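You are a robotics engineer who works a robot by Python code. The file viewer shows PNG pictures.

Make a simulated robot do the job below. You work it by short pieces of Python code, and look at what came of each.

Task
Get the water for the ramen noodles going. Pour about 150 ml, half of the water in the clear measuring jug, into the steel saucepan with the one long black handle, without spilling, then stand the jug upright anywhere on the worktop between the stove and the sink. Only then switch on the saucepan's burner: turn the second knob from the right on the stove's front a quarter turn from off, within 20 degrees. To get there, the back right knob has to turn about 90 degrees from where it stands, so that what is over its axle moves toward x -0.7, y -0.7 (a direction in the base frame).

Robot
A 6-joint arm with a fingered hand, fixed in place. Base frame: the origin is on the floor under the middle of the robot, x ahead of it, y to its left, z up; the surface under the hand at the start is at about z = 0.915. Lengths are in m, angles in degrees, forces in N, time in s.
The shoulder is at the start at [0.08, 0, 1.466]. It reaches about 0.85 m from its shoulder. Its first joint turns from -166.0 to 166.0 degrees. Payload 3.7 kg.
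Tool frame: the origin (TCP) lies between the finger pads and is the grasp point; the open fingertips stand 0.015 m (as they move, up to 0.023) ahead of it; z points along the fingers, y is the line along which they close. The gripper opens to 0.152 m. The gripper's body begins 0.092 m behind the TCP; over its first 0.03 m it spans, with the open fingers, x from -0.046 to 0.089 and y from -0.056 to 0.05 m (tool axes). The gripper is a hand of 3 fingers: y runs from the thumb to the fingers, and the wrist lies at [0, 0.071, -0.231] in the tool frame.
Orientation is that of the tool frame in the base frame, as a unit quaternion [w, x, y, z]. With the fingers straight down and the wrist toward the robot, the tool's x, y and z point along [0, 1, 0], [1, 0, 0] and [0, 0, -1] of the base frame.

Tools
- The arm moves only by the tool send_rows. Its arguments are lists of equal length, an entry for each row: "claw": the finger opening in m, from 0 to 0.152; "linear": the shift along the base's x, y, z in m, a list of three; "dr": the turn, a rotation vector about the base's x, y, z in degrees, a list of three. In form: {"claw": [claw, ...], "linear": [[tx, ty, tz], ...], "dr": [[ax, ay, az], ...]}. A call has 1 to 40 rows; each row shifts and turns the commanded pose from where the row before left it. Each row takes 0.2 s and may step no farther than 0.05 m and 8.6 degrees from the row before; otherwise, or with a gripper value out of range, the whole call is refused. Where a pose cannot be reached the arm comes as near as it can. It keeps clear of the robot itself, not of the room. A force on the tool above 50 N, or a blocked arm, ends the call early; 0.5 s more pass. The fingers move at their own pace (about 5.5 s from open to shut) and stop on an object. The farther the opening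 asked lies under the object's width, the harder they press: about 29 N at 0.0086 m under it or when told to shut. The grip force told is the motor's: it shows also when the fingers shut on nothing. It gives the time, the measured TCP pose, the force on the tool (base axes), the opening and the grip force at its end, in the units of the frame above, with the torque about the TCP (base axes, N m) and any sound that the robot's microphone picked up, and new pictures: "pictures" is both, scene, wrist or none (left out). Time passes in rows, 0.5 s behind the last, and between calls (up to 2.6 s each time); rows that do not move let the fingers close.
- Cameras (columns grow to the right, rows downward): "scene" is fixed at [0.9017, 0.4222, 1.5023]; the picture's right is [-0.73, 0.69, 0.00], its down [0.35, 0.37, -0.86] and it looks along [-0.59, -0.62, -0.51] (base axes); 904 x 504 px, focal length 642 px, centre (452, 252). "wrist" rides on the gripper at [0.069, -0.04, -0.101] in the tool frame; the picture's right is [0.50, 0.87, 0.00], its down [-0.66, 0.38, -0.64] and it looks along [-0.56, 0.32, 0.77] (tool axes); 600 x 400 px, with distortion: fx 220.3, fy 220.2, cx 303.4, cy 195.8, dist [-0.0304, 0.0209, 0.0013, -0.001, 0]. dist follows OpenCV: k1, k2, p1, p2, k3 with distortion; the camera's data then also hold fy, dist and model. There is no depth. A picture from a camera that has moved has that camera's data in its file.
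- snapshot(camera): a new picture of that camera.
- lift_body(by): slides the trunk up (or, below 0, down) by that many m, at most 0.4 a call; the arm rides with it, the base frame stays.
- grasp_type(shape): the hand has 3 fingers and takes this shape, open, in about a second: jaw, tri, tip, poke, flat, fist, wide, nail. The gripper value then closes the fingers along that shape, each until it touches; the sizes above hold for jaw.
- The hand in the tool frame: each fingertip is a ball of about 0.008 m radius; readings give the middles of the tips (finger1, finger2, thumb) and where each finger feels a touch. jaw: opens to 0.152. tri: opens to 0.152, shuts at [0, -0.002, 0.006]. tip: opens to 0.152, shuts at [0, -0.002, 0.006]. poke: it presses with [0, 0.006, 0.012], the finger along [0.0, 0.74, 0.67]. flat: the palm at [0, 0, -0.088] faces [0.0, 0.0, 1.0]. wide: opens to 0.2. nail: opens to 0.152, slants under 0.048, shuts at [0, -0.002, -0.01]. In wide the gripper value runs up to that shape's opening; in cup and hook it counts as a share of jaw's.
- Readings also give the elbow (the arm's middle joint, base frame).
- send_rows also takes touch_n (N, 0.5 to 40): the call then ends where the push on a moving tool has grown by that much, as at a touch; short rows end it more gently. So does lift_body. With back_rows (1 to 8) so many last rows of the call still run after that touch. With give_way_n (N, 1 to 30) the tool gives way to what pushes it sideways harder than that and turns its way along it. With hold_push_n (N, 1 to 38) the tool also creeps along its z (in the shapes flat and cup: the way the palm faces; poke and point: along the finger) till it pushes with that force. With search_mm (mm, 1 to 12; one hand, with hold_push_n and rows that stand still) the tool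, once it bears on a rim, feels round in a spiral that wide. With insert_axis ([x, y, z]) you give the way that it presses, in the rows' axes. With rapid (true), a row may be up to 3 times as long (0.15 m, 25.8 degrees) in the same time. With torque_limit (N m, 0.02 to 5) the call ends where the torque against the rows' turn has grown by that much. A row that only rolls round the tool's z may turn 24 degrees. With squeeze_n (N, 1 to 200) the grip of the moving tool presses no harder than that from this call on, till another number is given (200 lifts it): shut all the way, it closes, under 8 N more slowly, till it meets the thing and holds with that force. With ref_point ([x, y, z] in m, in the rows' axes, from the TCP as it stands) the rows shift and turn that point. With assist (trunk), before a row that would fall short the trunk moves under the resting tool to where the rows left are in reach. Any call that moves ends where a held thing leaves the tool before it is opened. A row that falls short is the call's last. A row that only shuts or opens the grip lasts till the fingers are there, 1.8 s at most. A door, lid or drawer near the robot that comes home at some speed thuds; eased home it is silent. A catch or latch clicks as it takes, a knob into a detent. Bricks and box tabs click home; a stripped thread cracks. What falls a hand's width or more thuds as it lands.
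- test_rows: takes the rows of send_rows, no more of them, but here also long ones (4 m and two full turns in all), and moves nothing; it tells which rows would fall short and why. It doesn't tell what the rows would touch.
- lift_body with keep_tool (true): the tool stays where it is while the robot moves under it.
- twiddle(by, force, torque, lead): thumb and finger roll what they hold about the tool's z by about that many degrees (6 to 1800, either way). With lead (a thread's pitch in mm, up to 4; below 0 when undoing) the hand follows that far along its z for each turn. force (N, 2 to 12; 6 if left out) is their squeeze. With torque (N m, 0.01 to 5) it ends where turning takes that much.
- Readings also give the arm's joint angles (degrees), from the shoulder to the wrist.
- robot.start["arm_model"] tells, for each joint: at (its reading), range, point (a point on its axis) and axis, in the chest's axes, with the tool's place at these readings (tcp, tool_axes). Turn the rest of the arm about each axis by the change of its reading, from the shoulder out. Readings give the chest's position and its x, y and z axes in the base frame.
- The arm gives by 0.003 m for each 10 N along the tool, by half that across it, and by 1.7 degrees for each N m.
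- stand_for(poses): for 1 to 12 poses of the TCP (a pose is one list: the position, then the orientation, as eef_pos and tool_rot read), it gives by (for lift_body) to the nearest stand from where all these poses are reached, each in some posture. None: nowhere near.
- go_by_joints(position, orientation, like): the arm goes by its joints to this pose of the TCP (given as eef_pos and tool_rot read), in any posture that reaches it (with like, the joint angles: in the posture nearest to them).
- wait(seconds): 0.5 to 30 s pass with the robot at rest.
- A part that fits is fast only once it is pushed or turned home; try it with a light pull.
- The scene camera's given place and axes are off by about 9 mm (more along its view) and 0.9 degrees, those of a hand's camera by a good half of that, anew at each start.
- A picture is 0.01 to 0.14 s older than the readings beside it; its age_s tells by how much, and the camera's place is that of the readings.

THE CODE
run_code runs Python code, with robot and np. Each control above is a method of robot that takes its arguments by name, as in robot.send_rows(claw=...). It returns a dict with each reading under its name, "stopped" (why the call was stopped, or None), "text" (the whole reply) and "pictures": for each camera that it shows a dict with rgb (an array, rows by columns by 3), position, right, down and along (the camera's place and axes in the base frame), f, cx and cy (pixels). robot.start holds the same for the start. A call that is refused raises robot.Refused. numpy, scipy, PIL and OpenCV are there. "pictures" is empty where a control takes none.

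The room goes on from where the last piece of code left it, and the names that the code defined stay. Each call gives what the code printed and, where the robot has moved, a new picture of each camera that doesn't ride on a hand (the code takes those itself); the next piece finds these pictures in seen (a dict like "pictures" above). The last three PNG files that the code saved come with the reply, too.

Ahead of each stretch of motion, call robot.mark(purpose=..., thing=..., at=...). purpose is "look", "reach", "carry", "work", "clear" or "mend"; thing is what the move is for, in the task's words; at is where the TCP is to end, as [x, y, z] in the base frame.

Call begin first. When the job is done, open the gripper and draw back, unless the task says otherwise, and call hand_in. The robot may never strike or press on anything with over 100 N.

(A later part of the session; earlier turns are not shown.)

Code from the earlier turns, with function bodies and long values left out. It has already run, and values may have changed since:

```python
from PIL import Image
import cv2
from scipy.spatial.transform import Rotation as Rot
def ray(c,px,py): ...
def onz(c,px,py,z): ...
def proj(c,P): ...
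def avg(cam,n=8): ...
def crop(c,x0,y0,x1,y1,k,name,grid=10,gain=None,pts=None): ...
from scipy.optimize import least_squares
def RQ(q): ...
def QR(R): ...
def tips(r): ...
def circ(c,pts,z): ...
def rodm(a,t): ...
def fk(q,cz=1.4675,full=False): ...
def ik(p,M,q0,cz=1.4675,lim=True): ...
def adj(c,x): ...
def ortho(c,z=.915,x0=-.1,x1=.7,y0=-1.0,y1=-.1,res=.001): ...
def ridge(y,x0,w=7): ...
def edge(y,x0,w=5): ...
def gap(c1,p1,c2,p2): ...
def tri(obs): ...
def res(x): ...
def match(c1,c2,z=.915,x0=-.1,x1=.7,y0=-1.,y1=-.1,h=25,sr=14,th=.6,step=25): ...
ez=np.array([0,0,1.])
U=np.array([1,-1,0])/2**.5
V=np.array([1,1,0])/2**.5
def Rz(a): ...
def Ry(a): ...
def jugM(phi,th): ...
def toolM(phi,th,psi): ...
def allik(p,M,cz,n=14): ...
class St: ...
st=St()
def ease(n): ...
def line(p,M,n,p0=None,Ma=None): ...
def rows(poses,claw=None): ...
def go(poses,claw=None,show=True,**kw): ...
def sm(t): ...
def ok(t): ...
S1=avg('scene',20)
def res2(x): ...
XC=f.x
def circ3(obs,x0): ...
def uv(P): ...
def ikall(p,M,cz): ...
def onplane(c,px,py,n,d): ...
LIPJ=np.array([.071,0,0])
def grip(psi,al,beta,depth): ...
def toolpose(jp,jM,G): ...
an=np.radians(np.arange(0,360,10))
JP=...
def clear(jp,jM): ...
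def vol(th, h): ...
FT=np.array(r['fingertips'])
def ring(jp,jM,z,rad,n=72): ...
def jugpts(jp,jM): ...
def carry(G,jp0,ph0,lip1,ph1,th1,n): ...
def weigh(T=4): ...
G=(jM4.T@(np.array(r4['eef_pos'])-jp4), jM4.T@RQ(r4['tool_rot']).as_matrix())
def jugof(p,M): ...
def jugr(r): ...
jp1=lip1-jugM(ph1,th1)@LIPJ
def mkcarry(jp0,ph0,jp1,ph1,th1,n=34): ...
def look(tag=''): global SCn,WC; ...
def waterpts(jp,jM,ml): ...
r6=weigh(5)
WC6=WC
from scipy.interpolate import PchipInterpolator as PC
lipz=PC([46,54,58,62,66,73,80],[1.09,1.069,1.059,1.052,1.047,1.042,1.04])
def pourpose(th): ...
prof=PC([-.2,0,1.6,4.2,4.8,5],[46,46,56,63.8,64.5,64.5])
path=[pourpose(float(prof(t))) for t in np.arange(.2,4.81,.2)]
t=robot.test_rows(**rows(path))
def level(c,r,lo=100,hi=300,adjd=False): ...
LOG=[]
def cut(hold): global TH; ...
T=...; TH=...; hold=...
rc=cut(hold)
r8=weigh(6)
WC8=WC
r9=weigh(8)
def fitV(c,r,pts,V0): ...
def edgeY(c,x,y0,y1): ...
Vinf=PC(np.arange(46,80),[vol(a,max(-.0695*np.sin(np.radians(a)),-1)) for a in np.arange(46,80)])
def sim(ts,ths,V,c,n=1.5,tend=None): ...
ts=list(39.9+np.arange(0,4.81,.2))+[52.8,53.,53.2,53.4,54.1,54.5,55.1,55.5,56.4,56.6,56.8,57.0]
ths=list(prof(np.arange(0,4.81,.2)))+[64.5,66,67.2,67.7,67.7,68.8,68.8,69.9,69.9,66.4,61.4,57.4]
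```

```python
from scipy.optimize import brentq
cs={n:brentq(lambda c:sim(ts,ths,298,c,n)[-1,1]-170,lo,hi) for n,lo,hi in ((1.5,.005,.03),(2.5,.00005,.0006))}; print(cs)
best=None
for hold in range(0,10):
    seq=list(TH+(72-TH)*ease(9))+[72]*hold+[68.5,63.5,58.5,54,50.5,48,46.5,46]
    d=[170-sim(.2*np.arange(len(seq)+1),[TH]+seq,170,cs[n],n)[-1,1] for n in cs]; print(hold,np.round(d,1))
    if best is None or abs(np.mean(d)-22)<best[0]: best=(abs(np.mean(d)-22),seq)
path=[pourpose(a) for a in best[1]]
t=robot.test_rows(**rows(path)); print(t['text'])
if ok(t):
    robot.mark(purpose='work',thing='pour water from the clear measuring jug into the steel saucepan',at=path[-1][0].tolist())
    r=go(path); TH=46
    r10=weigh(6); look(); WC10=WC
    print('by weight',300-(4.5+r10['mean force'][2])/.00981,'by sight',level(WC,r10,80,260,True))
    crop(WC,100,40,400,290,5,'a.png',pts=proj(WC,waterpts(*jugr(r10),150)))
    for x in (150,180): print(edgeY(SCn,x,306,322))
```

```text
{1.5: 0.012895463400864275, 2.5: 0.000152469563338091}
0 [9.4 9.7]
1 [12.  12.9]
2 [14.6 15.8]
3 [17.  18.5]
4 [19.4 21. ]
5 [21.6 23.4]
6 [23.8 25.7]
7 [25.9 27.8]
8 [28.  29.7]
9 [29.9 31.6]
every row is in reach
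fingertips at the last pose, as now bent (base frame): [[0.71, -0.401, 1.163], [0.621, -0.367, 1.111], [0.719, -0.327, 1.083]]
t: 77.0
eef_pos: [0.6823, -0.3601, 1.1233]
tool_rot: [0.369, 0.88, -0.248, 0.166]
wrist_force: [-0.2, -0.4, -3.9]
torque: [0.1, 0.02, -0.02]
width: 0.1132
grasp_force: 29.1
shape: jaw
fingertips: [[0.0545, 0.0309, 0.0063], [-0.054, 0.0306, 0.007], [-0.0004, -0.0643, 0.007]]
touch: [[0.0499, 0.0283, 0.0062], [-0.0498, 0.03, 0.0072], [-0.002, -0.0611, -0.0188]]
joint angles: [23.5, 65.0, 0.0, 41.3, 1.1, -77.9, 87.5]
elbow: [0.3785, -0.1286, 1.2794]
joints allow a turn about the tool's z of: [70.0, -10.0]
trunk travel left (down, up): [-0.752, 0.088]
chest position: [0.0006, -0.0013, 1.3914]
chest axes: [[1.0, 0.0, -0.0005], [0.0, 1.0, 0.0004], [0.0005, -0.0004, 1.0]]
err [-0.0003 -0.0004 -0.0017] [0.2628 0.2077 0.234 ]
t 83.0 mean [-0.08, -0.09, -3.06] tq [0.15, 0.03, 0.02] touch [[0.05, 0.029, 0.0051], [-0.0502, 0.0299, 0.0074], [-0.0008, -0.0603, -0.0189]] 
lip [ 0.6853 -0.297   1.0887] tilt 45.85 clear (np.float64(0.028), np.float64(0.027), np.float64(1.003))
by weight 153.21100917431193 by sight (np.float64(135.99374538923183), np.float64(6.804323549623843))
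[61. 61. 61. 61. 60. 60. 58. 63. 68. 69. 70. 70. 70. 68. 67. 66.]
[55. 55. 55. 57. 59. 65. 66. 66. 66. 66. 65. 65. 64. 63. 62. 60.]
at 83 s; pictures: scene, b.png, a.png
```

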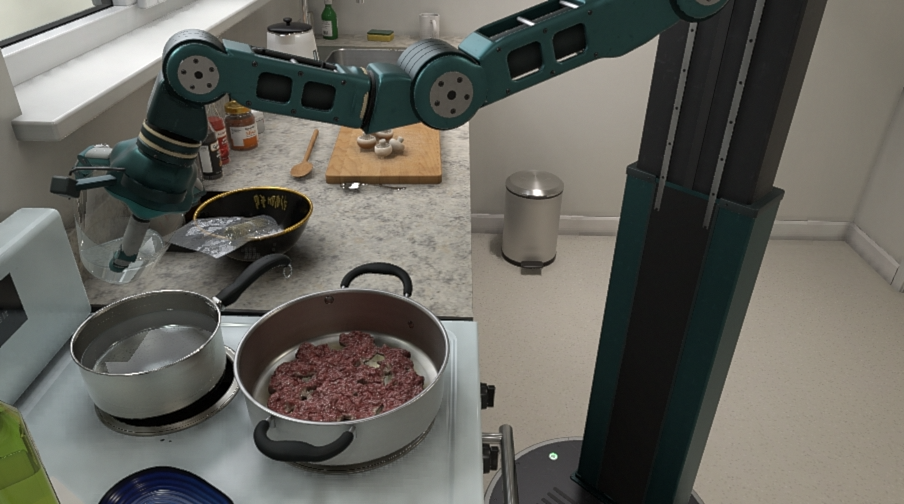

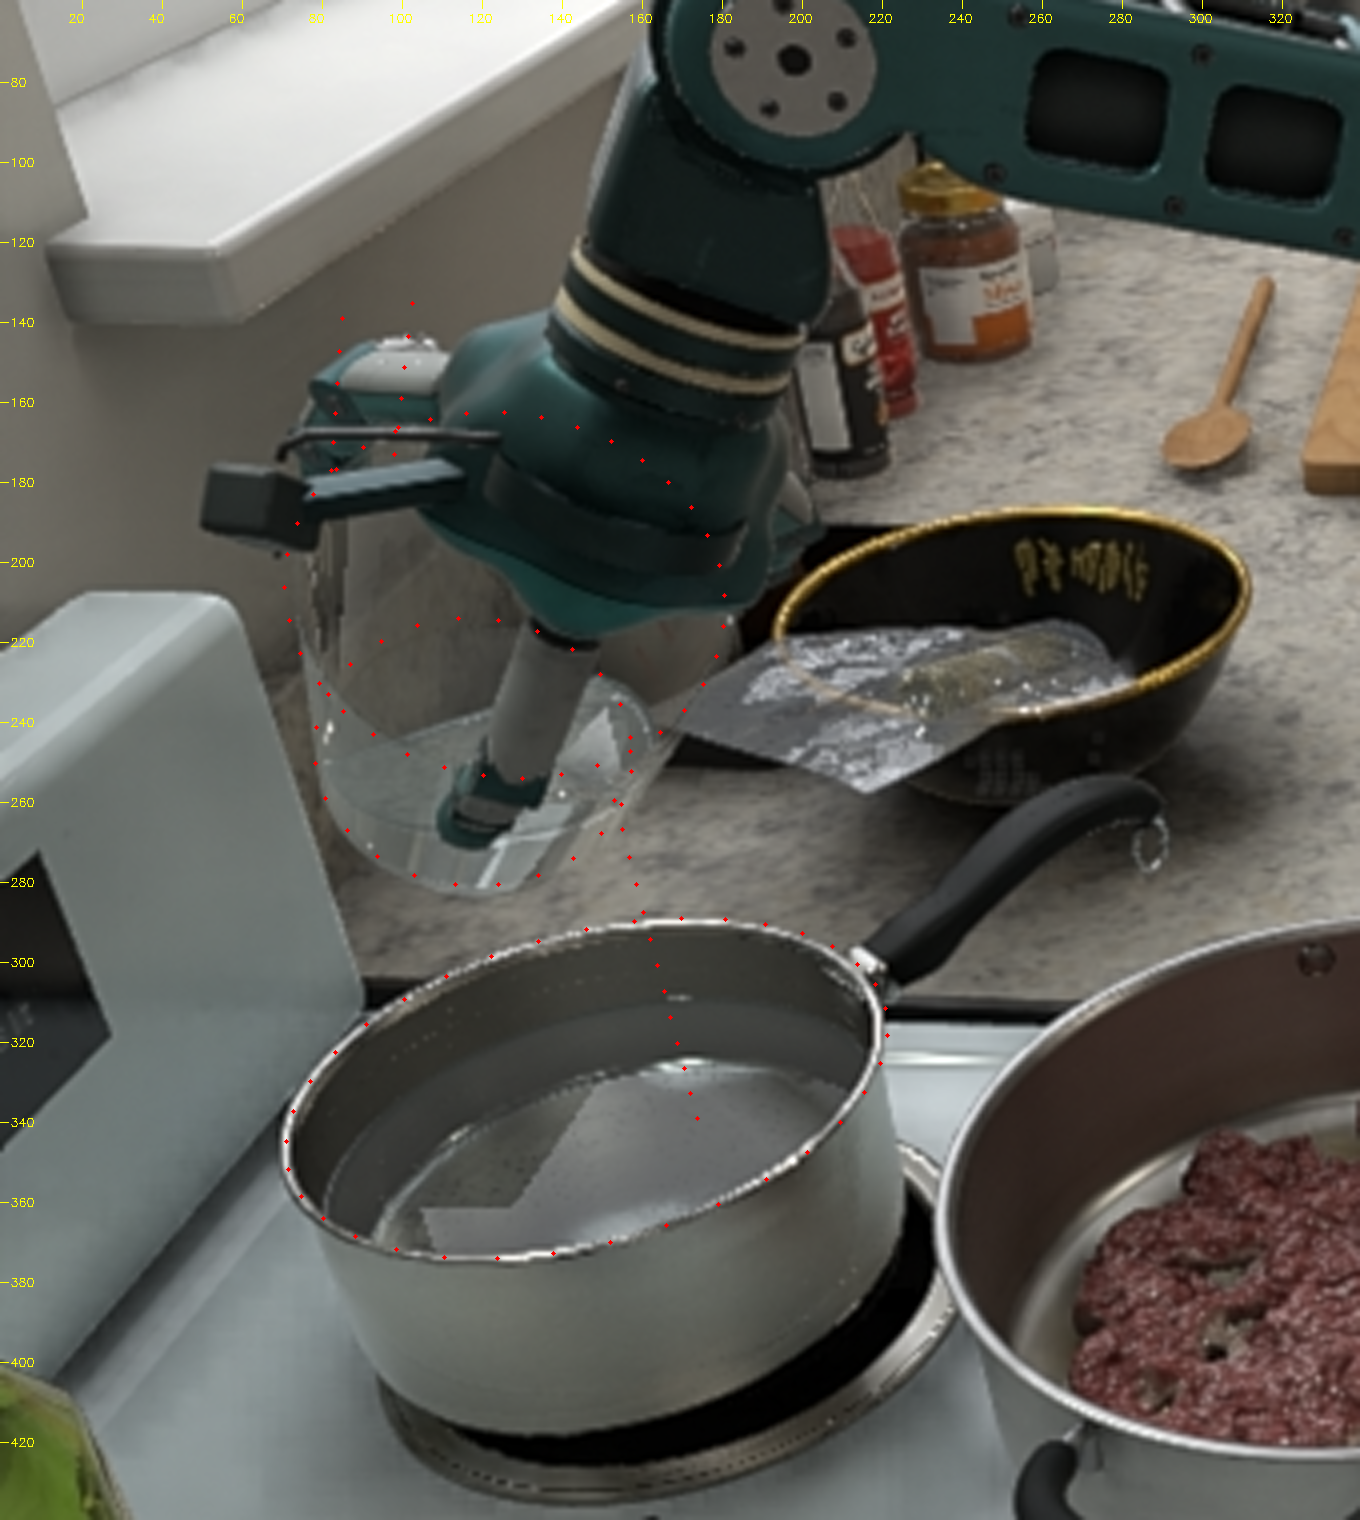

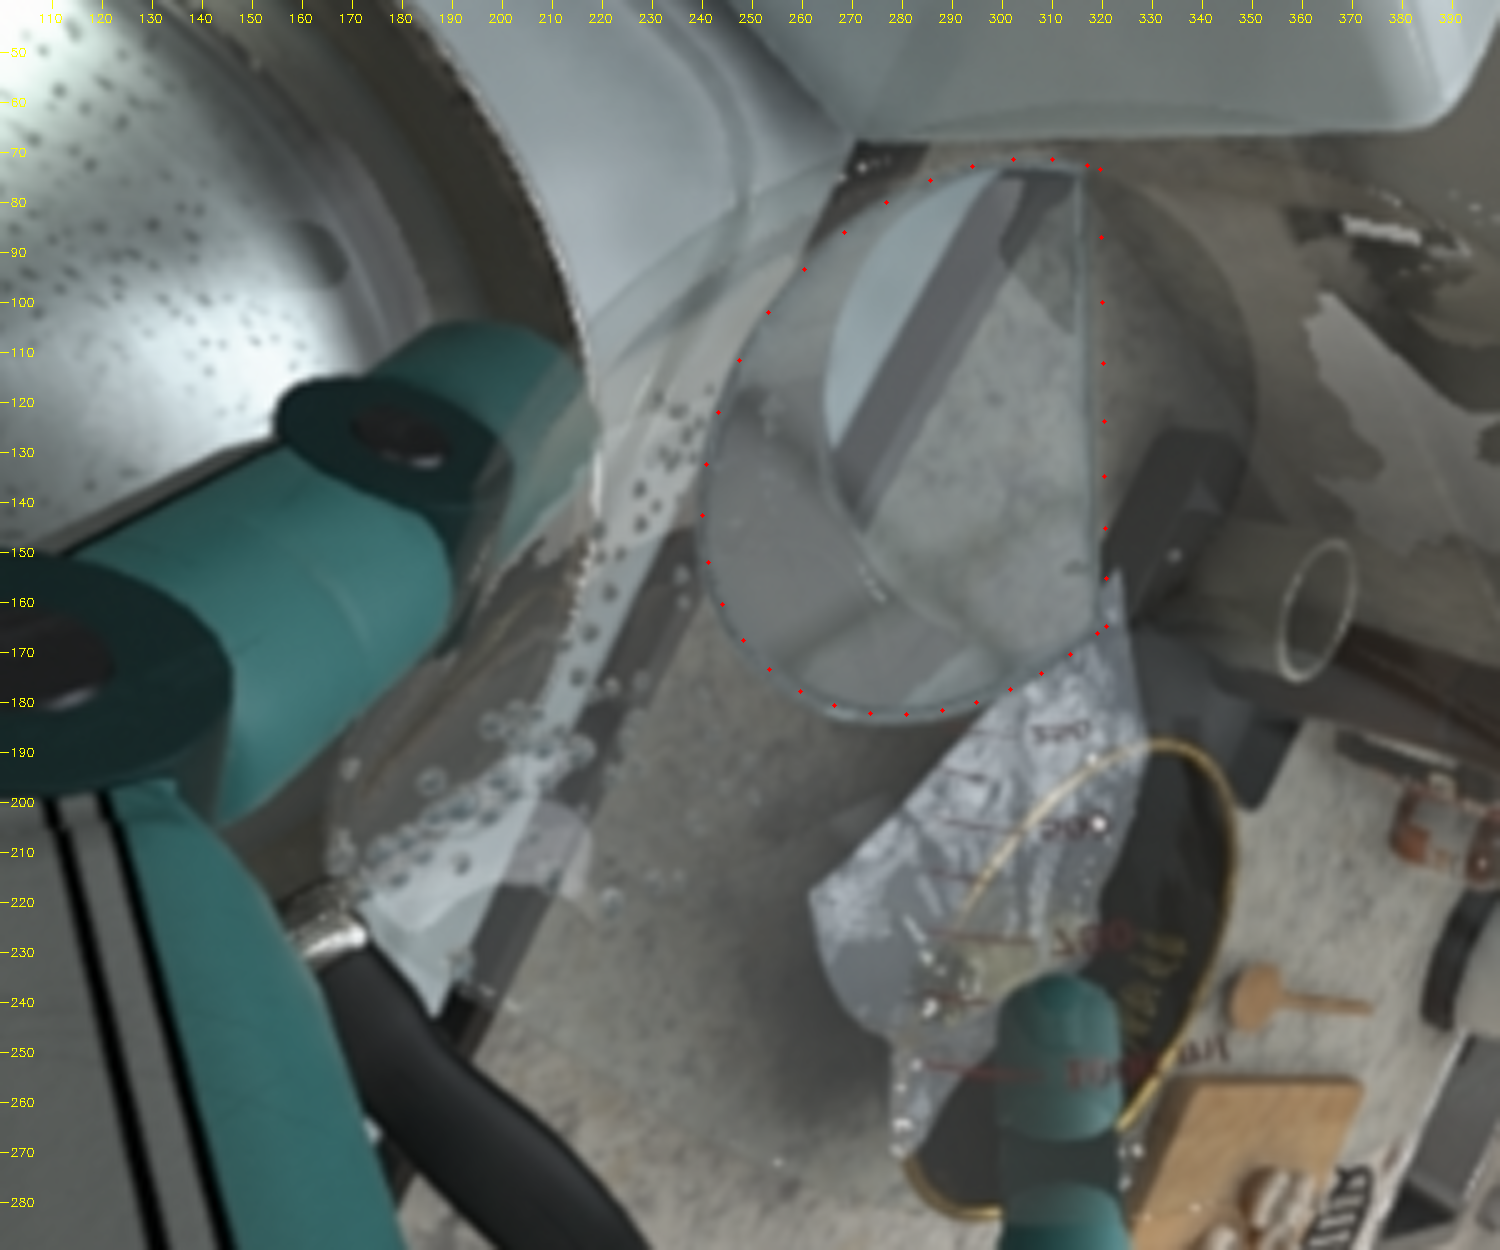

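```python
OBS=np.array([[.572,-.394,1.001],[.537,-.414,1.025],[.4555,-.406,.995],[.546,-.3075,1.029],[.521,-.31,1.026],[.571,-.305,1.025],[.5,-.312,1.01],[.42,-.2,1.02],[.455,-.235,1.015]])
jpe=np.array([.2905,-.334,1.066]); JB=[]
n=40
for t in np.linspace(1,0,n+1)[1:]:
    w=np.clip((t-.12)/.88,0,1); a=sm((w-.04)/.96); jp=jpe+(jp1-jpe)*np.array([a,a,sm(t/.57)])+np.array([0,.05,0])*np.sin(np.pi*a)
    lean=rodm(np.cross(ez,-U),np.radians(6.5*np.sin(np.pi*min(w/.75,1))**2))
    JB.append((jp,lean@jugM(-5+93*sm(w),46*sm((w-.12)/.88))))
dmin=min(np.linalg.norm((jp+JP@jM.T)[:,None]-OBS[None],axis=2).min() for jp,jM in JB); print(dmin)
path=[toolpose(*j,G) for j in JB]
robot.mark(purpose='carry',thing='clear measuring jug',at=(path[-1][0]-[0,0,.006]).tolist())
r=robot.lift_body(by=.075); st.p=st.p+[0,0,.075]; st.r=r; print(r['eef_pos'],st.p,r['stopped'])
t=robot.test_rows(**rows(path)); print(t['text'])
if ok(t) and dmin>.03:
    r=go(path); look(); crop(SCn,320,100,470,280,6,'b.png')
```

```text
0.03809011735649358
[0.6818, -0.3613, 1.1981] [ 0.6826 -0.3597  1.2   ] None
every row is in reach
fingertips at the last pose, as now bent (base frame): [[0.235, -0.357, 1.043], [0.301, -0.273, 1.029], [0.343, -0.373, 1.041]]
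t: 93.6
eef_pos: [0.2928, -0.3321, 1.0448]
tool_rot: [-0.046, -0.438, 0.896, -0.052]
wrist_force: [-0.2, -0.9, -3.4]
torque: [0.02, -0.02, -0.01]
width: 0.1132
grasp_force: 28.9
shape: jaw
fingertips: [[0.0545, 0.0309, 0.0063], [-0.0546, 0.0309, 0.0071], [-0.0004, -0.0643, 0.007]]
touch: [[0.0495, 0.0293, 0.007], [-0.0499, 0.0301, 0.0064], [-0.0009, -0.0602, -0.0189]]
joint angles: [57.5, 7.7, 0.0, 121.1, 8.0, -85.8, 160.3]
elbow: [0.1232, -0.0674, 1.1364]
joints allow a turn about the tool's z of: [10.0, -60.0]
trunk travel left (down, up): [-0.827, 0.013]
chest position: [-0.0002, -0.0003, 1.4654]
chest axes: [[1.0, 0.0, -0.0002], [0.0, 1.0, 0.0003], [0.0002, -0.0003, 1.0]]
err [-0.      0.0009 -0.0003] [-0.1199 -0.0734  0.1931]
lip [ 0.3612 -0.339   1.0658] tilt 0.14 clear (np.float64(0.276), np.float64(0.369), np.float64(0.921))
at 94 s; pictures: scene, a.png, b.png
```

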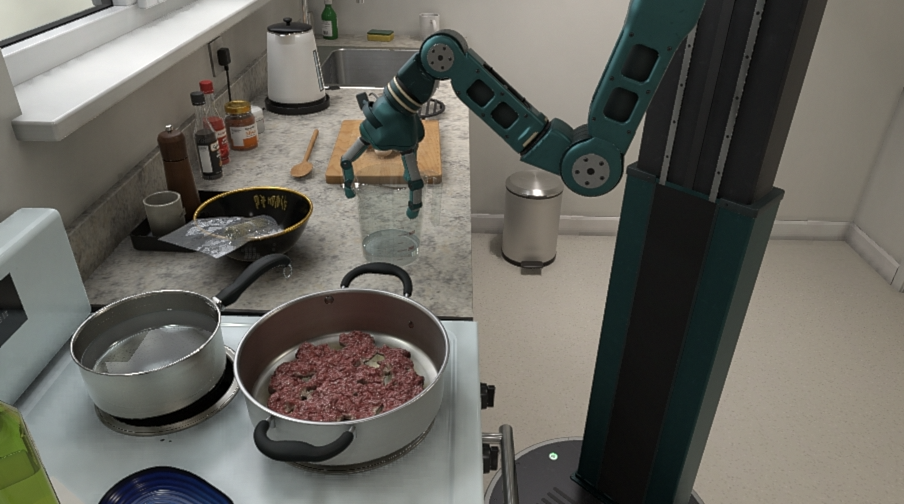

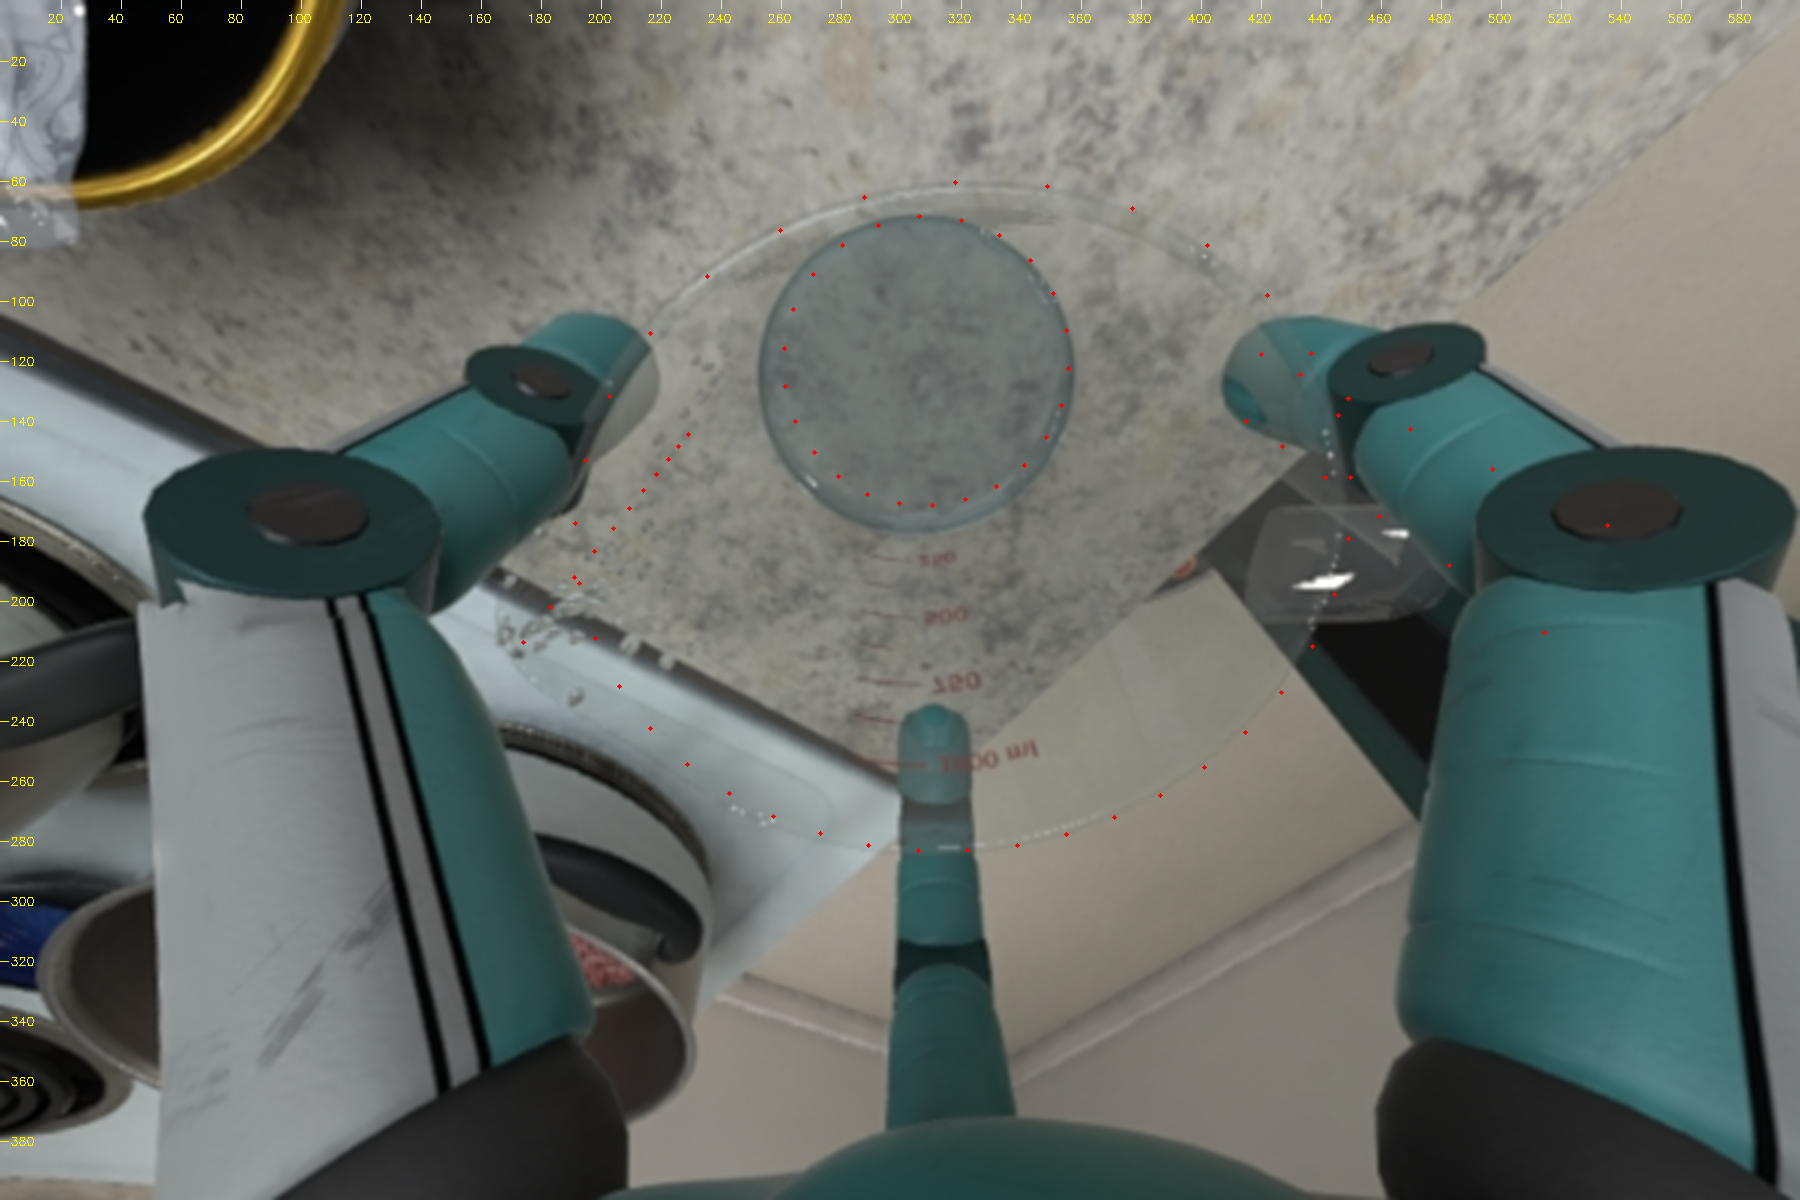

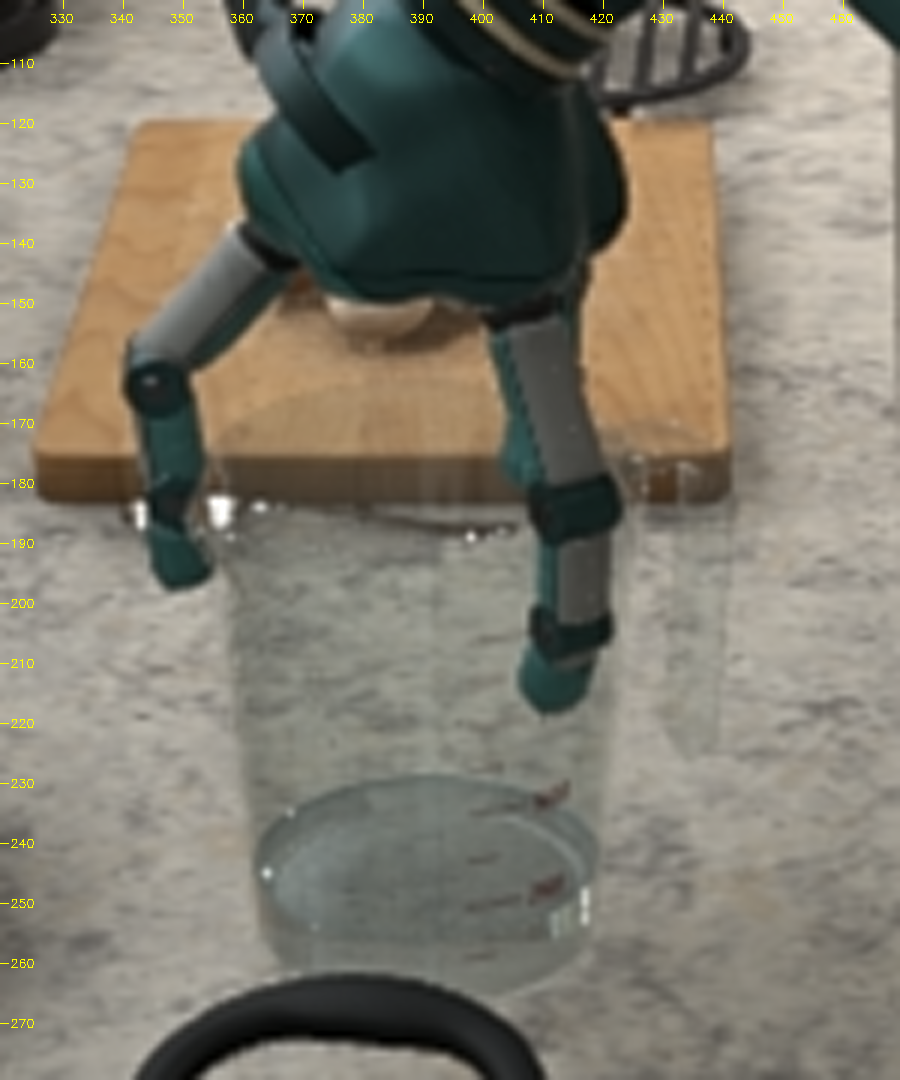

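```python
robot.mark(purpose='carry',thing='clear measuring jug',at=(st.p-[0,0,.007]).tolist())
r=go([(st.p-[0,0,d],st.M) for d in (.002,.004,.0055,.0065,.0073)],touch_n=3.5)
S_=adj(S1,XC[:6]); crop(S_,470,365,530,485,10,'a.png',grid=5,gain=(0,150))
for vv in (.3433,):
    for n_,q_ in [('bar top front',(498,446)),('bar bottom front',(496,469.5)),('skirt top',(489.5,443)),('skirt bottom',(489,472.5))]: print(n_,uv(onplane(S_,*q_,V,vv)))
for z in (.74,.77,.8): print(z,[uv(onz(S_,*q_,z)) for q_ in [(499,430),(512,430),(504.5,500),(518,500),(490,437)]])
K=.283*U+.3433*V+[0,0,.842]
def knobM(roll,pitch=0,yaw=0):
    # roll 0: tool y up; positive: y toward -V (the way the knob turns)
    z=Rz(yaw)@U; y=ez; M=np.stack([np.cross(y,z),y,z],1); M=rodm(np.cross(ez,z),np.radians(pitch))@M
    return rodm(M[:,2],np.radians(roll))@M
print(knobM(90)[:,1])
for cz in (1.467,1.4,1.3):
    for roll in (-150,-90,-30,0,30,60,120,180):
        print(cz,roll,ikall(K,knobM(roll),cz),ikall(K-.06*U,knobM(roll),cz))
```

```text
STOPPED stopped in row 5: the force on the tool changed by as much as was asked; the commanded pose now lies on the row's line, as far along as the tool got
t: 95.2
eef_pos: [0.2914, -0.333, 1.0387]
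tool_rot: [-0.046, -0.439, 0.896, -0.051]
wrist_force: [0.2, 0.5, -2.3]
torque: [0.03, 0.03, -0.01]
width: 0.1132
grasp_force: 29.3
shape: jaw
fingertips: [[0.0545, 0.0309, 0.0063], [-0.0546, 0.0309, 0.0071], [-0.0004, -0.0643, 0.007]]
touch: [[0.0494, 0.0288, 0.0053], [-0.0501, 0.0301, 0.0069], [-0.0008, -0.0608, -0.0183]]
joint angles: [57.5, 7.5, 0.0, 120.1, 8.0, -84.8, 160.1]
elbow: [0.1238, -0.065, 1.1332]
joints allow a turn about the tool's z of: [10.0, -60.0]
trunk travel left (down, up): [-0.827, 0.013]
chest position: [-0.0003, -0.0003, 1.4654]
chest axes: [[1.0, 0.0, -0.0002], [0.0, 1.0, 0.0003], [0.0002, -0.0003, 1.0]]
stopped in row 5: the force on the tool changed by as much as was asked; the commanded pose now lies on the row's line, as far along as the tool got
err [0. 0. 0.] [-0.  0.  0.]
bar top front [0.2738 0.3433 0.8605]
bar bottom front [0.2742 0.3433 0.8167]
skirt top [0.2849 0.3433 0.8656]
skirt bottom [0.2831 0.3433 0.8106]
0.74 [array([0.2589, 0.1996, 0.74  ]), array([0.2385, 0.199 , 0.74  ]), array([0.2578, 0.3302, 0.74  ]), array([0.239 , 0.3297, 0.74  ]), array([0.2736, 0.2145, 0.74  ])]
0.77 [array([0.262 , 0.2285, 0.77  ]), array([0.2423, 0.228 , 0.77  ]), array([0.2609, 0.3539, 0.77  ]), array([0.2428, 0.3535, 0.77  ]), array([0.2761, 0.2429, 0.77  ])]
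0.8 [array([0.265 , 0.2575, 0.8   ]), array([0.2462, 0.2569, 0.8   ]), array([0.264 , 0.3776, 0.8   ]), array([0.2466, 0.3772, 0.8   ]), array([0.2785, 0.2712, 0.8   ])]
[-0.7071 -0.7071  0.    ]
1.467 -150 None None
1.467 -90 None None
1.467 -30 None None
1.467 0 None None
1.467 30 None None
1.467 60 None None
1.467 120 None None
1.467 180 None None
1.4 -150 None None
1.4 -90 None None
1.4 -30 [-46.  16.  39. -50. -87.  94.] [-56.  18.  36. -44. -93. 101.]
1.4 0 [-46.   6.  56. -53. -73. 112.] [-58.   8.  54. -49. -81. 119.]
1.4 30 [-46.   1.  61. -66. -58. 142.] [-59.   2.  59. -62. -68. 148.]
1.4 60 [ -46.   -0.   54.  -94.  -51. -173.] [ -61.    2.   52.  -86.  -63. -172.]
1.4 120 None None
1.4 180 None None
1.3 -150 None None
1.3 -90 [ -46.   18.   47.  -70. -126.   32.] [ -55.   19.   45.  -62. -134.   38.]
1.3 -30 [ -46.    5.   79.  -52. -106.   71.] [ -56.    6.   78.  -49. -114.   79.]
1.3 0 [-46.  -1.  89. -50. -89.  92.] [-58.  -0.  88. -49. -98. 100.]
1.3 30 [-46.  -7.  93. -55. -70. 118.] [-59.  -6.  91. -56. -81. 126.]
1.3 60 [-46. -10.  90. -74. -54. 155.] [-61.  -9.  89. -74. -68. 160.]
1.3 120 [ -46.   -4.   67. -124.  -70. -117.] [ -61.   -3.   65. -116.  -82. -124.]
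1.3 180 [ -46.   16.   28. -120. -118.  -52.] [ -58.   20.   22. -112. -126.  -53.]
at 95 s; pictures: scene, a.png
```

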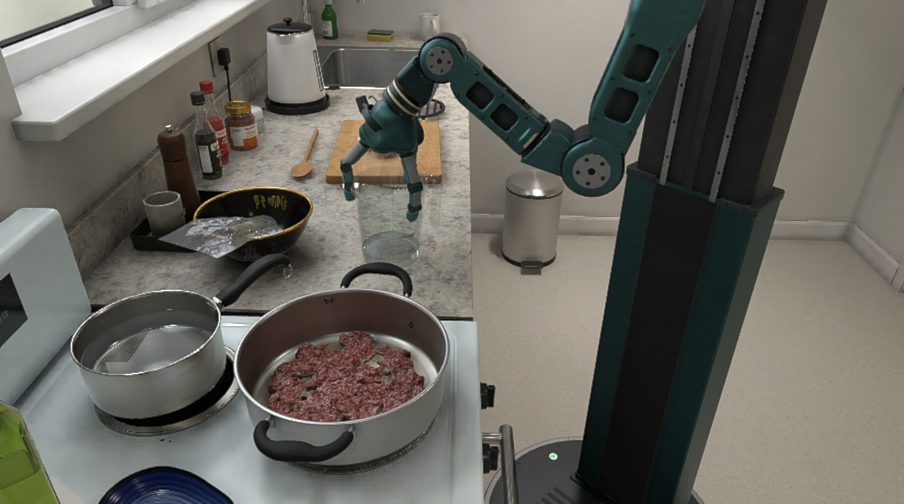

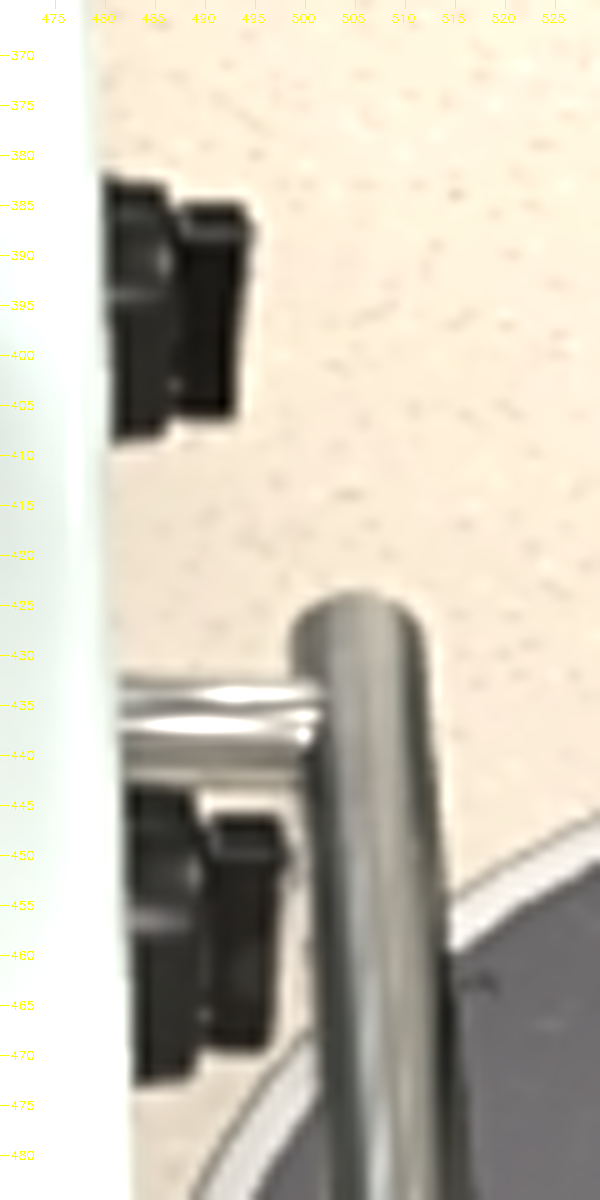

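```python
K=.282*U+.3433*V+[0,0,.839]
for cz in (1.38,1.36,1.34):
    print(cz,[ikall(K,knobM(a),cz) for a in (-45,0,45,55)],ikall(K-.07*U,knobM(-45),cz))
print(robot.stand_for(poses=[[*K,*QR(Rot.from_matrix(knobM(a)))] for a in (-44,0,25,48)])['text'])
cz0=1.4654; DZ=.095
pA=st.p+[0,0,.075]; qA,_=ik(pA,st.M,st.r['joint angles'],cz0)
pB=K-.075*U+[0,0,DZ]; qB,e=ik(pB,knobM(-44),[-56,20,0,36,-44,-100,85],cz0); print(qA,qB,e)
def swing(t):
    w=np.array([sm(t/.92),sm((t-.1)/.9),0,sm((t-.3)/.7),sm((t-.15)/.85),sm((t-.1)/.9),sm((t-.15)/.85)]); return qA+(qB-qA)*w
n=36; path=[]
for i in range(1,n+1):
    t=max(i-5,0)/(n-5); p,M=fk(swing(t),cz0); path.append((p-np.array([0,0,.075])*(1-sm(i/8)),M))
cl=[.152]*10+list(np.linspace(.152,.062,20))+[.062]*6
for i,(p,M) in enumerate(path):
    T=p+(FT*[(cl[i]+.016)/.168,(cl[i]+.016)/.168,1])@M.T
    if i%2: print(i,uv(p).round(3),'tips zmin',T[:,2].min().round(3),'umax',(T@U).max().round(3))
path=[(st.p,st.M)]*2+path; cl=[.152]*2+cl
a=rows(path,cl); print(np.linalg.norm(a['linear'],axis=1).max(),np.linalg.norm(a['dr'],axis=1).max())
print(robot.test_rows(**a)['text'])
```

```text
1.38 [array([-46.,  19.,  36., -50., -97.,  83.]), array([-46.,   4.,  63., -52., -77., 108.]), array([-46.,  -3.,  66., -75., -53., 157.]), array([-46.,  -3.,  64., -85., -51., 172.])] [ -58.   22.   30.  -42. -102.   91.]
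1.36 [array([ -46.,   15.,   48.,  -51., -102.,   76.]), array([-46.,   2.,  71., -51., -80., 104.]), array([-46.,  -5.,  73., -71., -55., 151.]), array([-46.,  -5.,  71., -80., -52., 166.])] [ -58.   17.   45.  -43. -109.   85.]
1.34 [array([ -46.,   12.,   58.,  -52., -106.,   71.]), array([-46.,   1.,  77., -50., -83., 100.]), array([-46.,  -6.,  80., -68., -57., 145.]), array([-46.,  -7.,  78., -77., -53., 160.])] [ -58.   14.   55.  -45. -114.   80.]
by: None
[  57.4859   15.6315    0.      128.7145    8.1951 -101.4027  162.4105] [ -58.3749   18.8616    0.       39.023   -41.837  -105.7967   88.8357] 2.500221825498436e-13
1 [ 0.442 -0.029  1.05 ] tips zmin 1.032 umax 0.525
3 [ 0.442 -0.029  1.076] tips zmin 1.059 umax 0.525
5 [ 0.442 -0.027  1.103] tips zmin 1.085 umax 0.525
7 [ 0.446 -0.008  1.114] tips zmin 1.096 umax 0.528
9 [0.45  0.029 1.114] tips zmin 1.096 umax 0.531
11 [0.451 0.077 1.115] tips zmin 1.096 umax 0.526
13 [0.446 0.131 1.117] tips zmin 1.096 umax 0.51
15 [0.433 0.189 1.115] tips zmin 1.092 umax 0.483
17 [0.41  0.245 1.1  ] tips zmin 1.078 umax 0.444
19 [0.376 0.294 1.075] tips zmin 1.048 umax 0.42
21 [0.335 0.332 1.045] tips zmin 1.007 umax 0.383
23 [0.293 0.356 1.016] tips zmin 0.97 umax 0.337
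25 [0.256 0.367 0.99 ] tips zmin 0.943 umax 0.29
27 [0.227 0.369 0.969] tips zmin 0.925 umax 0.249
29 [0.208 0.364 0.953] tips zmin 0.917 umax 0.222
31 [0.202 0.356 0.942] tips zmin 0.91 umax 0.21
33 [0.205 0.347 0.936] tips zmin 0.907 umax 0.211
35 [0.207 0.343 0.934] tips zmin 0.906 umax 0.213
0.03250808314758064 12.023884258655645
every row is in reach
fingertips at the last pose, as now bent (base frame): [[0.438, 0.134, 0.919], [0.382, 0.078, 0.995], [0.364, 0.06, 0.888]]
at 95 s; pictures: scene
```

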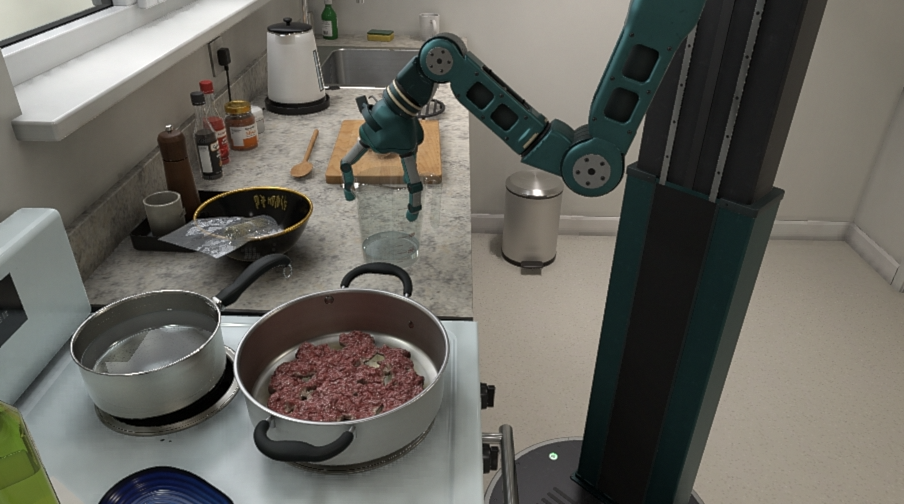

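```python
def sf(rolls,pitch=0,yaw=0,p=None):
    p=K if p is None else p
    return robot.stand_for(poses=[[*p,*QR(Rot.from_matrix(knobM(a,pitch,yaw)))] for a in rolls])['text']
for a in (-90,-75,-60,-44,-20,0,25,48,70,90,120,150,170): print(a,sf([a]))
for rr in ([-60,-15,30],[-70,-25,20],[-44,0,25],[-30,0,30,48],[70,115,160]): print(rr,sf(rr))
```

```text
-90 by: -0.5
-75 by: -0.6
-60 by: -0.7
-44 by: -0.8
-20 by: -0.2
0 by: -0.2
25 by: -0.2
48 by: -0.2
70 by: -0.2
90 by: -0.2
120 by: -0.3
150 by: -0.3
170 by: -0.3
[-60, -15, 30] by: None
[-70, -25, 20] by: None
[-44, 0, 25] by: None
[-30, 0, 30, 48] by: -0.2
[70, 115, 160] by: -0.3
at 95 s; pictures: scene
```

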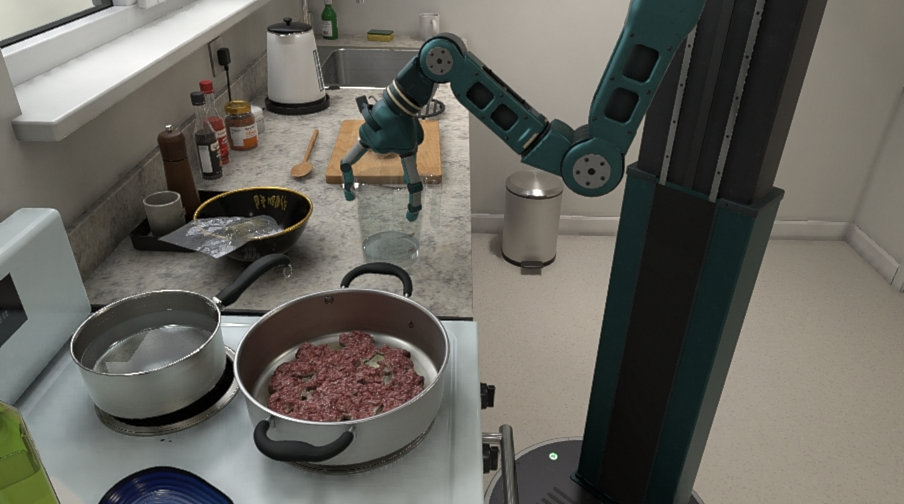

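```python
DZ=.175; R0=-24
print([ikall(K,knobM(a),cz0-DZ) for a in (R0,20,66,72)])
pB=K-.065*U+[0,0,DZ]; qB,e=ik(pB,knobM(R0+4),[-56,5,0,80,-48,-105,85],cz0); print(qB,e)
def swing(t):
    w=np.array([sm(t),sm((t-.1)/.9),0,sm((t-.25)/.75),sm((t-.05)/.95),sm((t-.1)/.9),sm((t-.05)/.95)]); return qA+(qB-qA)*w
n=38; path=[]
for i in range(1,n+1):
    t=max(i-4,0)/(n-4); p,M=fk(swing(t),cz0); path.append((p-np.array([0,0,.075])*(1-sm(i/7)),M))
cl=[.152]*12+list(np.linspace(.152,.062,20))+[.062]*6
for i,(p,M) in enumerate(path):
    T=p+(FT*[(cl[i]+.016)/.168,(cl[i]+.016)/.168,1])@M.T
    if i%3==0 or i<7: print(i,uv(p).round(3),'tips zmin',T[:,2].min().round(3),'umax',(T@U).max().round(3),'cam',uv(p+M@np.array([.08,-.046,-.1])).round(3))
path=[(st.p,st.M)]*2+path; cl=[.152]*2+cl
a=rows(path,cl); mx=np.linalg.norm(a['dr'],axis=1).max(); print(np.linalg.norm(a['linear'],axis=1).max(),mx)
t=robot.test_rows(**a); print(t['text'])
ext=path[3::3]+[(K+[0,0,DZ],knobM(x)) for x in np.linspace(R0,70,12)]
t2=robot.test_rows(**rows(ext,.06)); print(t2['text'])
if ok(t) and ok(t2) and mx<8.55:
    robot.mark(purpose='clear',thing='clear measuring jug',at=pB.tolist())
    r=go(path,cl); WC11=adj(avg('wrist',8),XC[6:12]); crop(WC11,0,0,600,400,3,'a.png',grid=20,pts=proj(WC11,K))
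```

```text
[array([ -46.,    4.,   83.,  -52., -104.,   74.]), array([-46.,  -5.,  94., -52., -77., 107.]), array([-46., -11.,  90., -79., -53., 163.]), array([-46., -11.,  89., -85., -52., 172.])]
[ -57.6644    4.2352    0.       83.1183  -48.377  -110.7473   85.0177] 1.1982890755655442e-12
0 [ 0.442 -0.029  1.042] tips zmin 1.025 umax 0.525 cam [ 0.49  -0.09   1.154]
1 [ 0.442 -0.029  1.053] tips zmin 1.035 umax 0.525 cam [ 0.49  -0.09   1.164]
2 [ 0.442 -0.029  1.068] tips zmin 1.05 umax 0.525 cam [ 0.49  -0.09   1.179]
3 [ 0.442 -0.029  1.085] tips zmin 1.067 umax 0.525 cam [ 0.49  -0.09   1.196]
4 [ 0.442 -0.028  1.1  ] tips zmin 1.082 umax 0.525 cam [ 0.491 -0.088  1.211]
5 [ 0.443 -0.023  1.11 ] tips zmin 1.093 umax 0.526 cam [ 0.493 -0.083  1.222]
6 [ 0.444 -0.016  1.114] tips zmin 1.096 umax 0.527 cam [ 0.495 -0.074  1.226]
9 [0.449 0.016 1.113] tips zmin 1.092 umax 0.529 cam [ 0.507 -0.03   1.228]
12 [0.447 0.06  1.111] tips zmin 1.085 umax 0.522 cam [0.513 0.041 1.228]
15 [0.436 0.114 1.1  ] tips zmin 1.075 umax 0.493 cam [0.507 0.132 1.215]
18 [0.413 0.169 1.083] tips zmin 1.052 umax 0.448 cam [0.476 0.234 1.184]
21 [0.379 0.22  1.064] tips zmin 1.022 umax 0.424 cam [0.416 0.329 1.137]
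24 [0.339 0.263 1.048] tips zmin 0.999 umax 0.382 cam [0.332 0.395 1.082]
27 [0.298 0.298 1.035] tips zmin 0.988 umax 0.329 cam [0.246 0.424 1.029]
30 [0.26  0.323 1.025] tips zmin 0.984 umax 0.278 cam [0.178 0.424 0.985]
33 [0.232 0.337 1.018] tips zmin 0.98 umax 0.241 cam [0.136 0.412 0.957]
36 [0.218 0.343 1.014] tips zmin 0.978 umax 0.224 cam [0.118 0.403 0.944]
0.021366374820174915 9.20717654475292
every row is in reach
fingertips at the last pose, as now bent (base frame): [[0.446, 0.128, 1.025], [0.373, 0.055, 1.062], [0.387, 0.069, 0.954]]
every row is in reach
fingertips at the last pose, as now bent (base frame): [[0.441, 0.031, 1.076], [0.415, 0.004, 0.973], [0.491, 0.081, 0.993]]
at 95 s; pictures: scene
```

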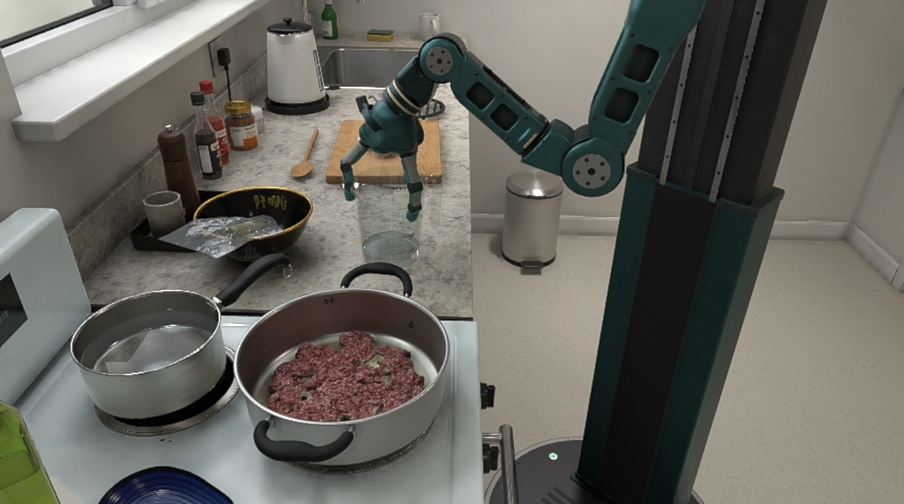

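```python
MP=np.vstack([np.array([.5569,-.099,z])+.127*np.stack([np.cos(an),np.sin(an),0*an],1) for z in (1.005,.97,.94)]+[[u*U+v*V+[0,0,1.02] for u in (.385,.41,.44,.47,.495) for v in (.145,.17,.2)]])
pathA=[(st.p,st.M)]*2+line(pA,st.M,7)
dA=pA-fk(qA,cz0)[0]; n=38; pathB=[]
for t in np.linspace(0,1,n+1)[1:]:
    p,M=fk(swing(t),cz0); b=np.sin(np.pi*t)**2; pathB.append((p+b*(np.array([0,0,.025])-.025*U),M))
cl=[.152]*6+list(np.linspace(.152,.062,22))+[.062]*10
d=[]
for i,(p,M) in enumerate(pathB):
    k=(cl[i]+.016)/.168; T=p+np.vstack([FT*[k,k,1],FT*[.45+.55*k,.45+.55*k,0]+[0,0,-.04],[[.08,-.046,-.1]]])@M.T; d.append(np.linalg.norm(T[:,None]-MP[None],axis=2).min())
print('min dist',min(d))
a=rows(pathA[-1:]+pathB,[.152]+cl); mx=np.linalg.norm(a['dr'],axis=1).max(); t=robot.test_rows(**a); print(mx,t['text'])
if ok(t) and mx<8.58 and min(d)>.04:
    robot.mark(purpose='clear',thing='clear measuring jug',at=pA.tolist())
    r=go(pathA,.152,show=False); print(r['eef_pos'],r['width'],r['wrist_force'],r.get('touch'))
    if not r['stopped'] and r['width']>.145:
        robot.mark(purpose='reach',thing='second knob from the right',at=K.tolist())
        r=go(pathB,cl); WC11=adj(avg('wrist',8),XC[6:12]); crop(WC11,0,0,600,400,3,'a.png',grid=20,pts=proj(WC11,K))
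        S11=avg('scene',10); crop(S11,335,155,455,275,8,'b.png',gain=(30,190))
```

```text
min dist 0.03074684951123805
8.23549390887313 every row is in reach
fingertips at the last pose, as now bent (base frame): [[0.445, 0.128, 1.025], [0.373, 0.055, 1.062], [0.387, 0.069, 0.954]]
at 95 s; pictures: scene
```

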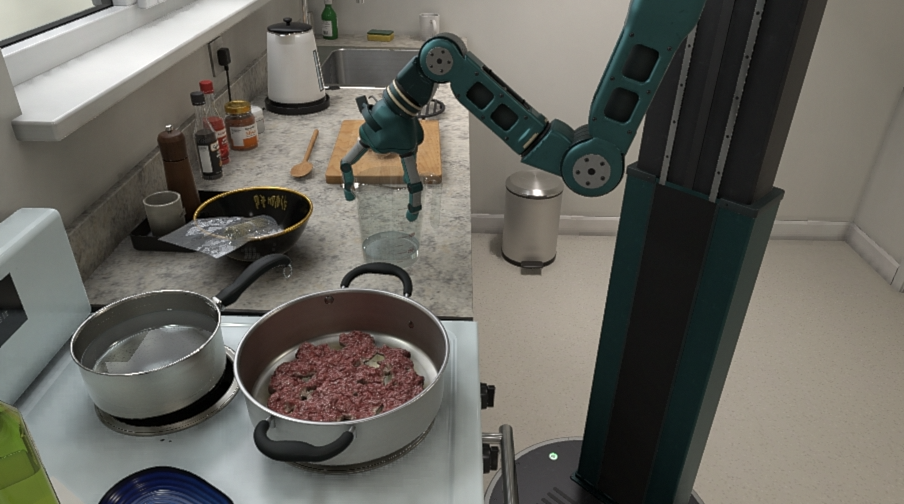

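```python
for bz,bu in [(.04,.04),(.035,.05),(.03,.06),(.045,.03)]:
    pathB=[]
    for t in np.linspace(0,1,n+1)[1:]:
        p,M=fk(swing(t),cz0); b=np.sin(np.pi*t)**2; pathB.append((p+b*(np.array([0,0,bz])-bu*U),M))
    d=[]
    for i,(p,M) in enumerate(pathB):
        k=(cl[i]+.016)/.168; T=p+np.vstack([FT*[k,k,1],FT*[.45+.55*k,.45+.55*k,0]+[0,0,-.04],[[.08,-.046,-.1]]])@M.T; d.append(np.linalg.norm(T[:,None]-MP[None],axis=2).min())
    a=rows(pathA[-1:]+pathB,[.152]+cl); mx=np.linalg.norm(a['dr'],axis=1).max(); t=robot.test_rows(**a); print(bz,bu,min(d),mx,t['text'][:120])
    good=ok(t) and mx<8.58 and min(d)>.04
    if good: break
if good:
    robot.mark(purpose='clear',thing='clear measuring jug',at=pA.tolist())
    r=go(pathA,.152,show=False); print(r['eef_pos'],r['width'],r['wrist_force'],r.get('touch'))
    if not r['stopped'] and r['width']>.145:
        robot.mark(purpose='reach',thing='second knob from the right',at=K.tolist())
        r=go(pathB,cl); WC11=adj(avg('wrist',8),XC[6:12]); crop(WC11,0,0,600,400,3,'a.png',grid=20,pts=proj(WC11,K))
        S11=avg('scene',10); crop(S11,335,155,455,275,8,'b.png',gain=(30,190))
```

```text
0.04 0.04 0.04914193543040689 8.23549390887313 would fall short: row 19, 20, 21, 22, 23, 24, 25, 26 (row 19: joint 5 at its end (1 is at the shoulder); short by 0.01 m
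0.035 0.05 0.0507573735328181 8.23549390887313 would fall short: row 20, 21, 22, 23, 24, 25, 26 (row 20: joint 5 at its end (1 is at the shoulder); short by 0.01 m and
0.03 0.06 0.05268698654324992 8.23549390887313 would fall short: row 21, 22, 23, 24, 25, 26 (row 21: joint 5 at its end (1 is at the shoulder); short by 0.006 m and 3.
0.045 0.03 0.048183921931639825 8.23549390887313 would fall short: row 19, 20, 21, 22, 23, 24, 25 (row 19: joint 5 at its end (1 is at the shoulder); short by 0.019 m an
at 95 s; pictures: scene
```

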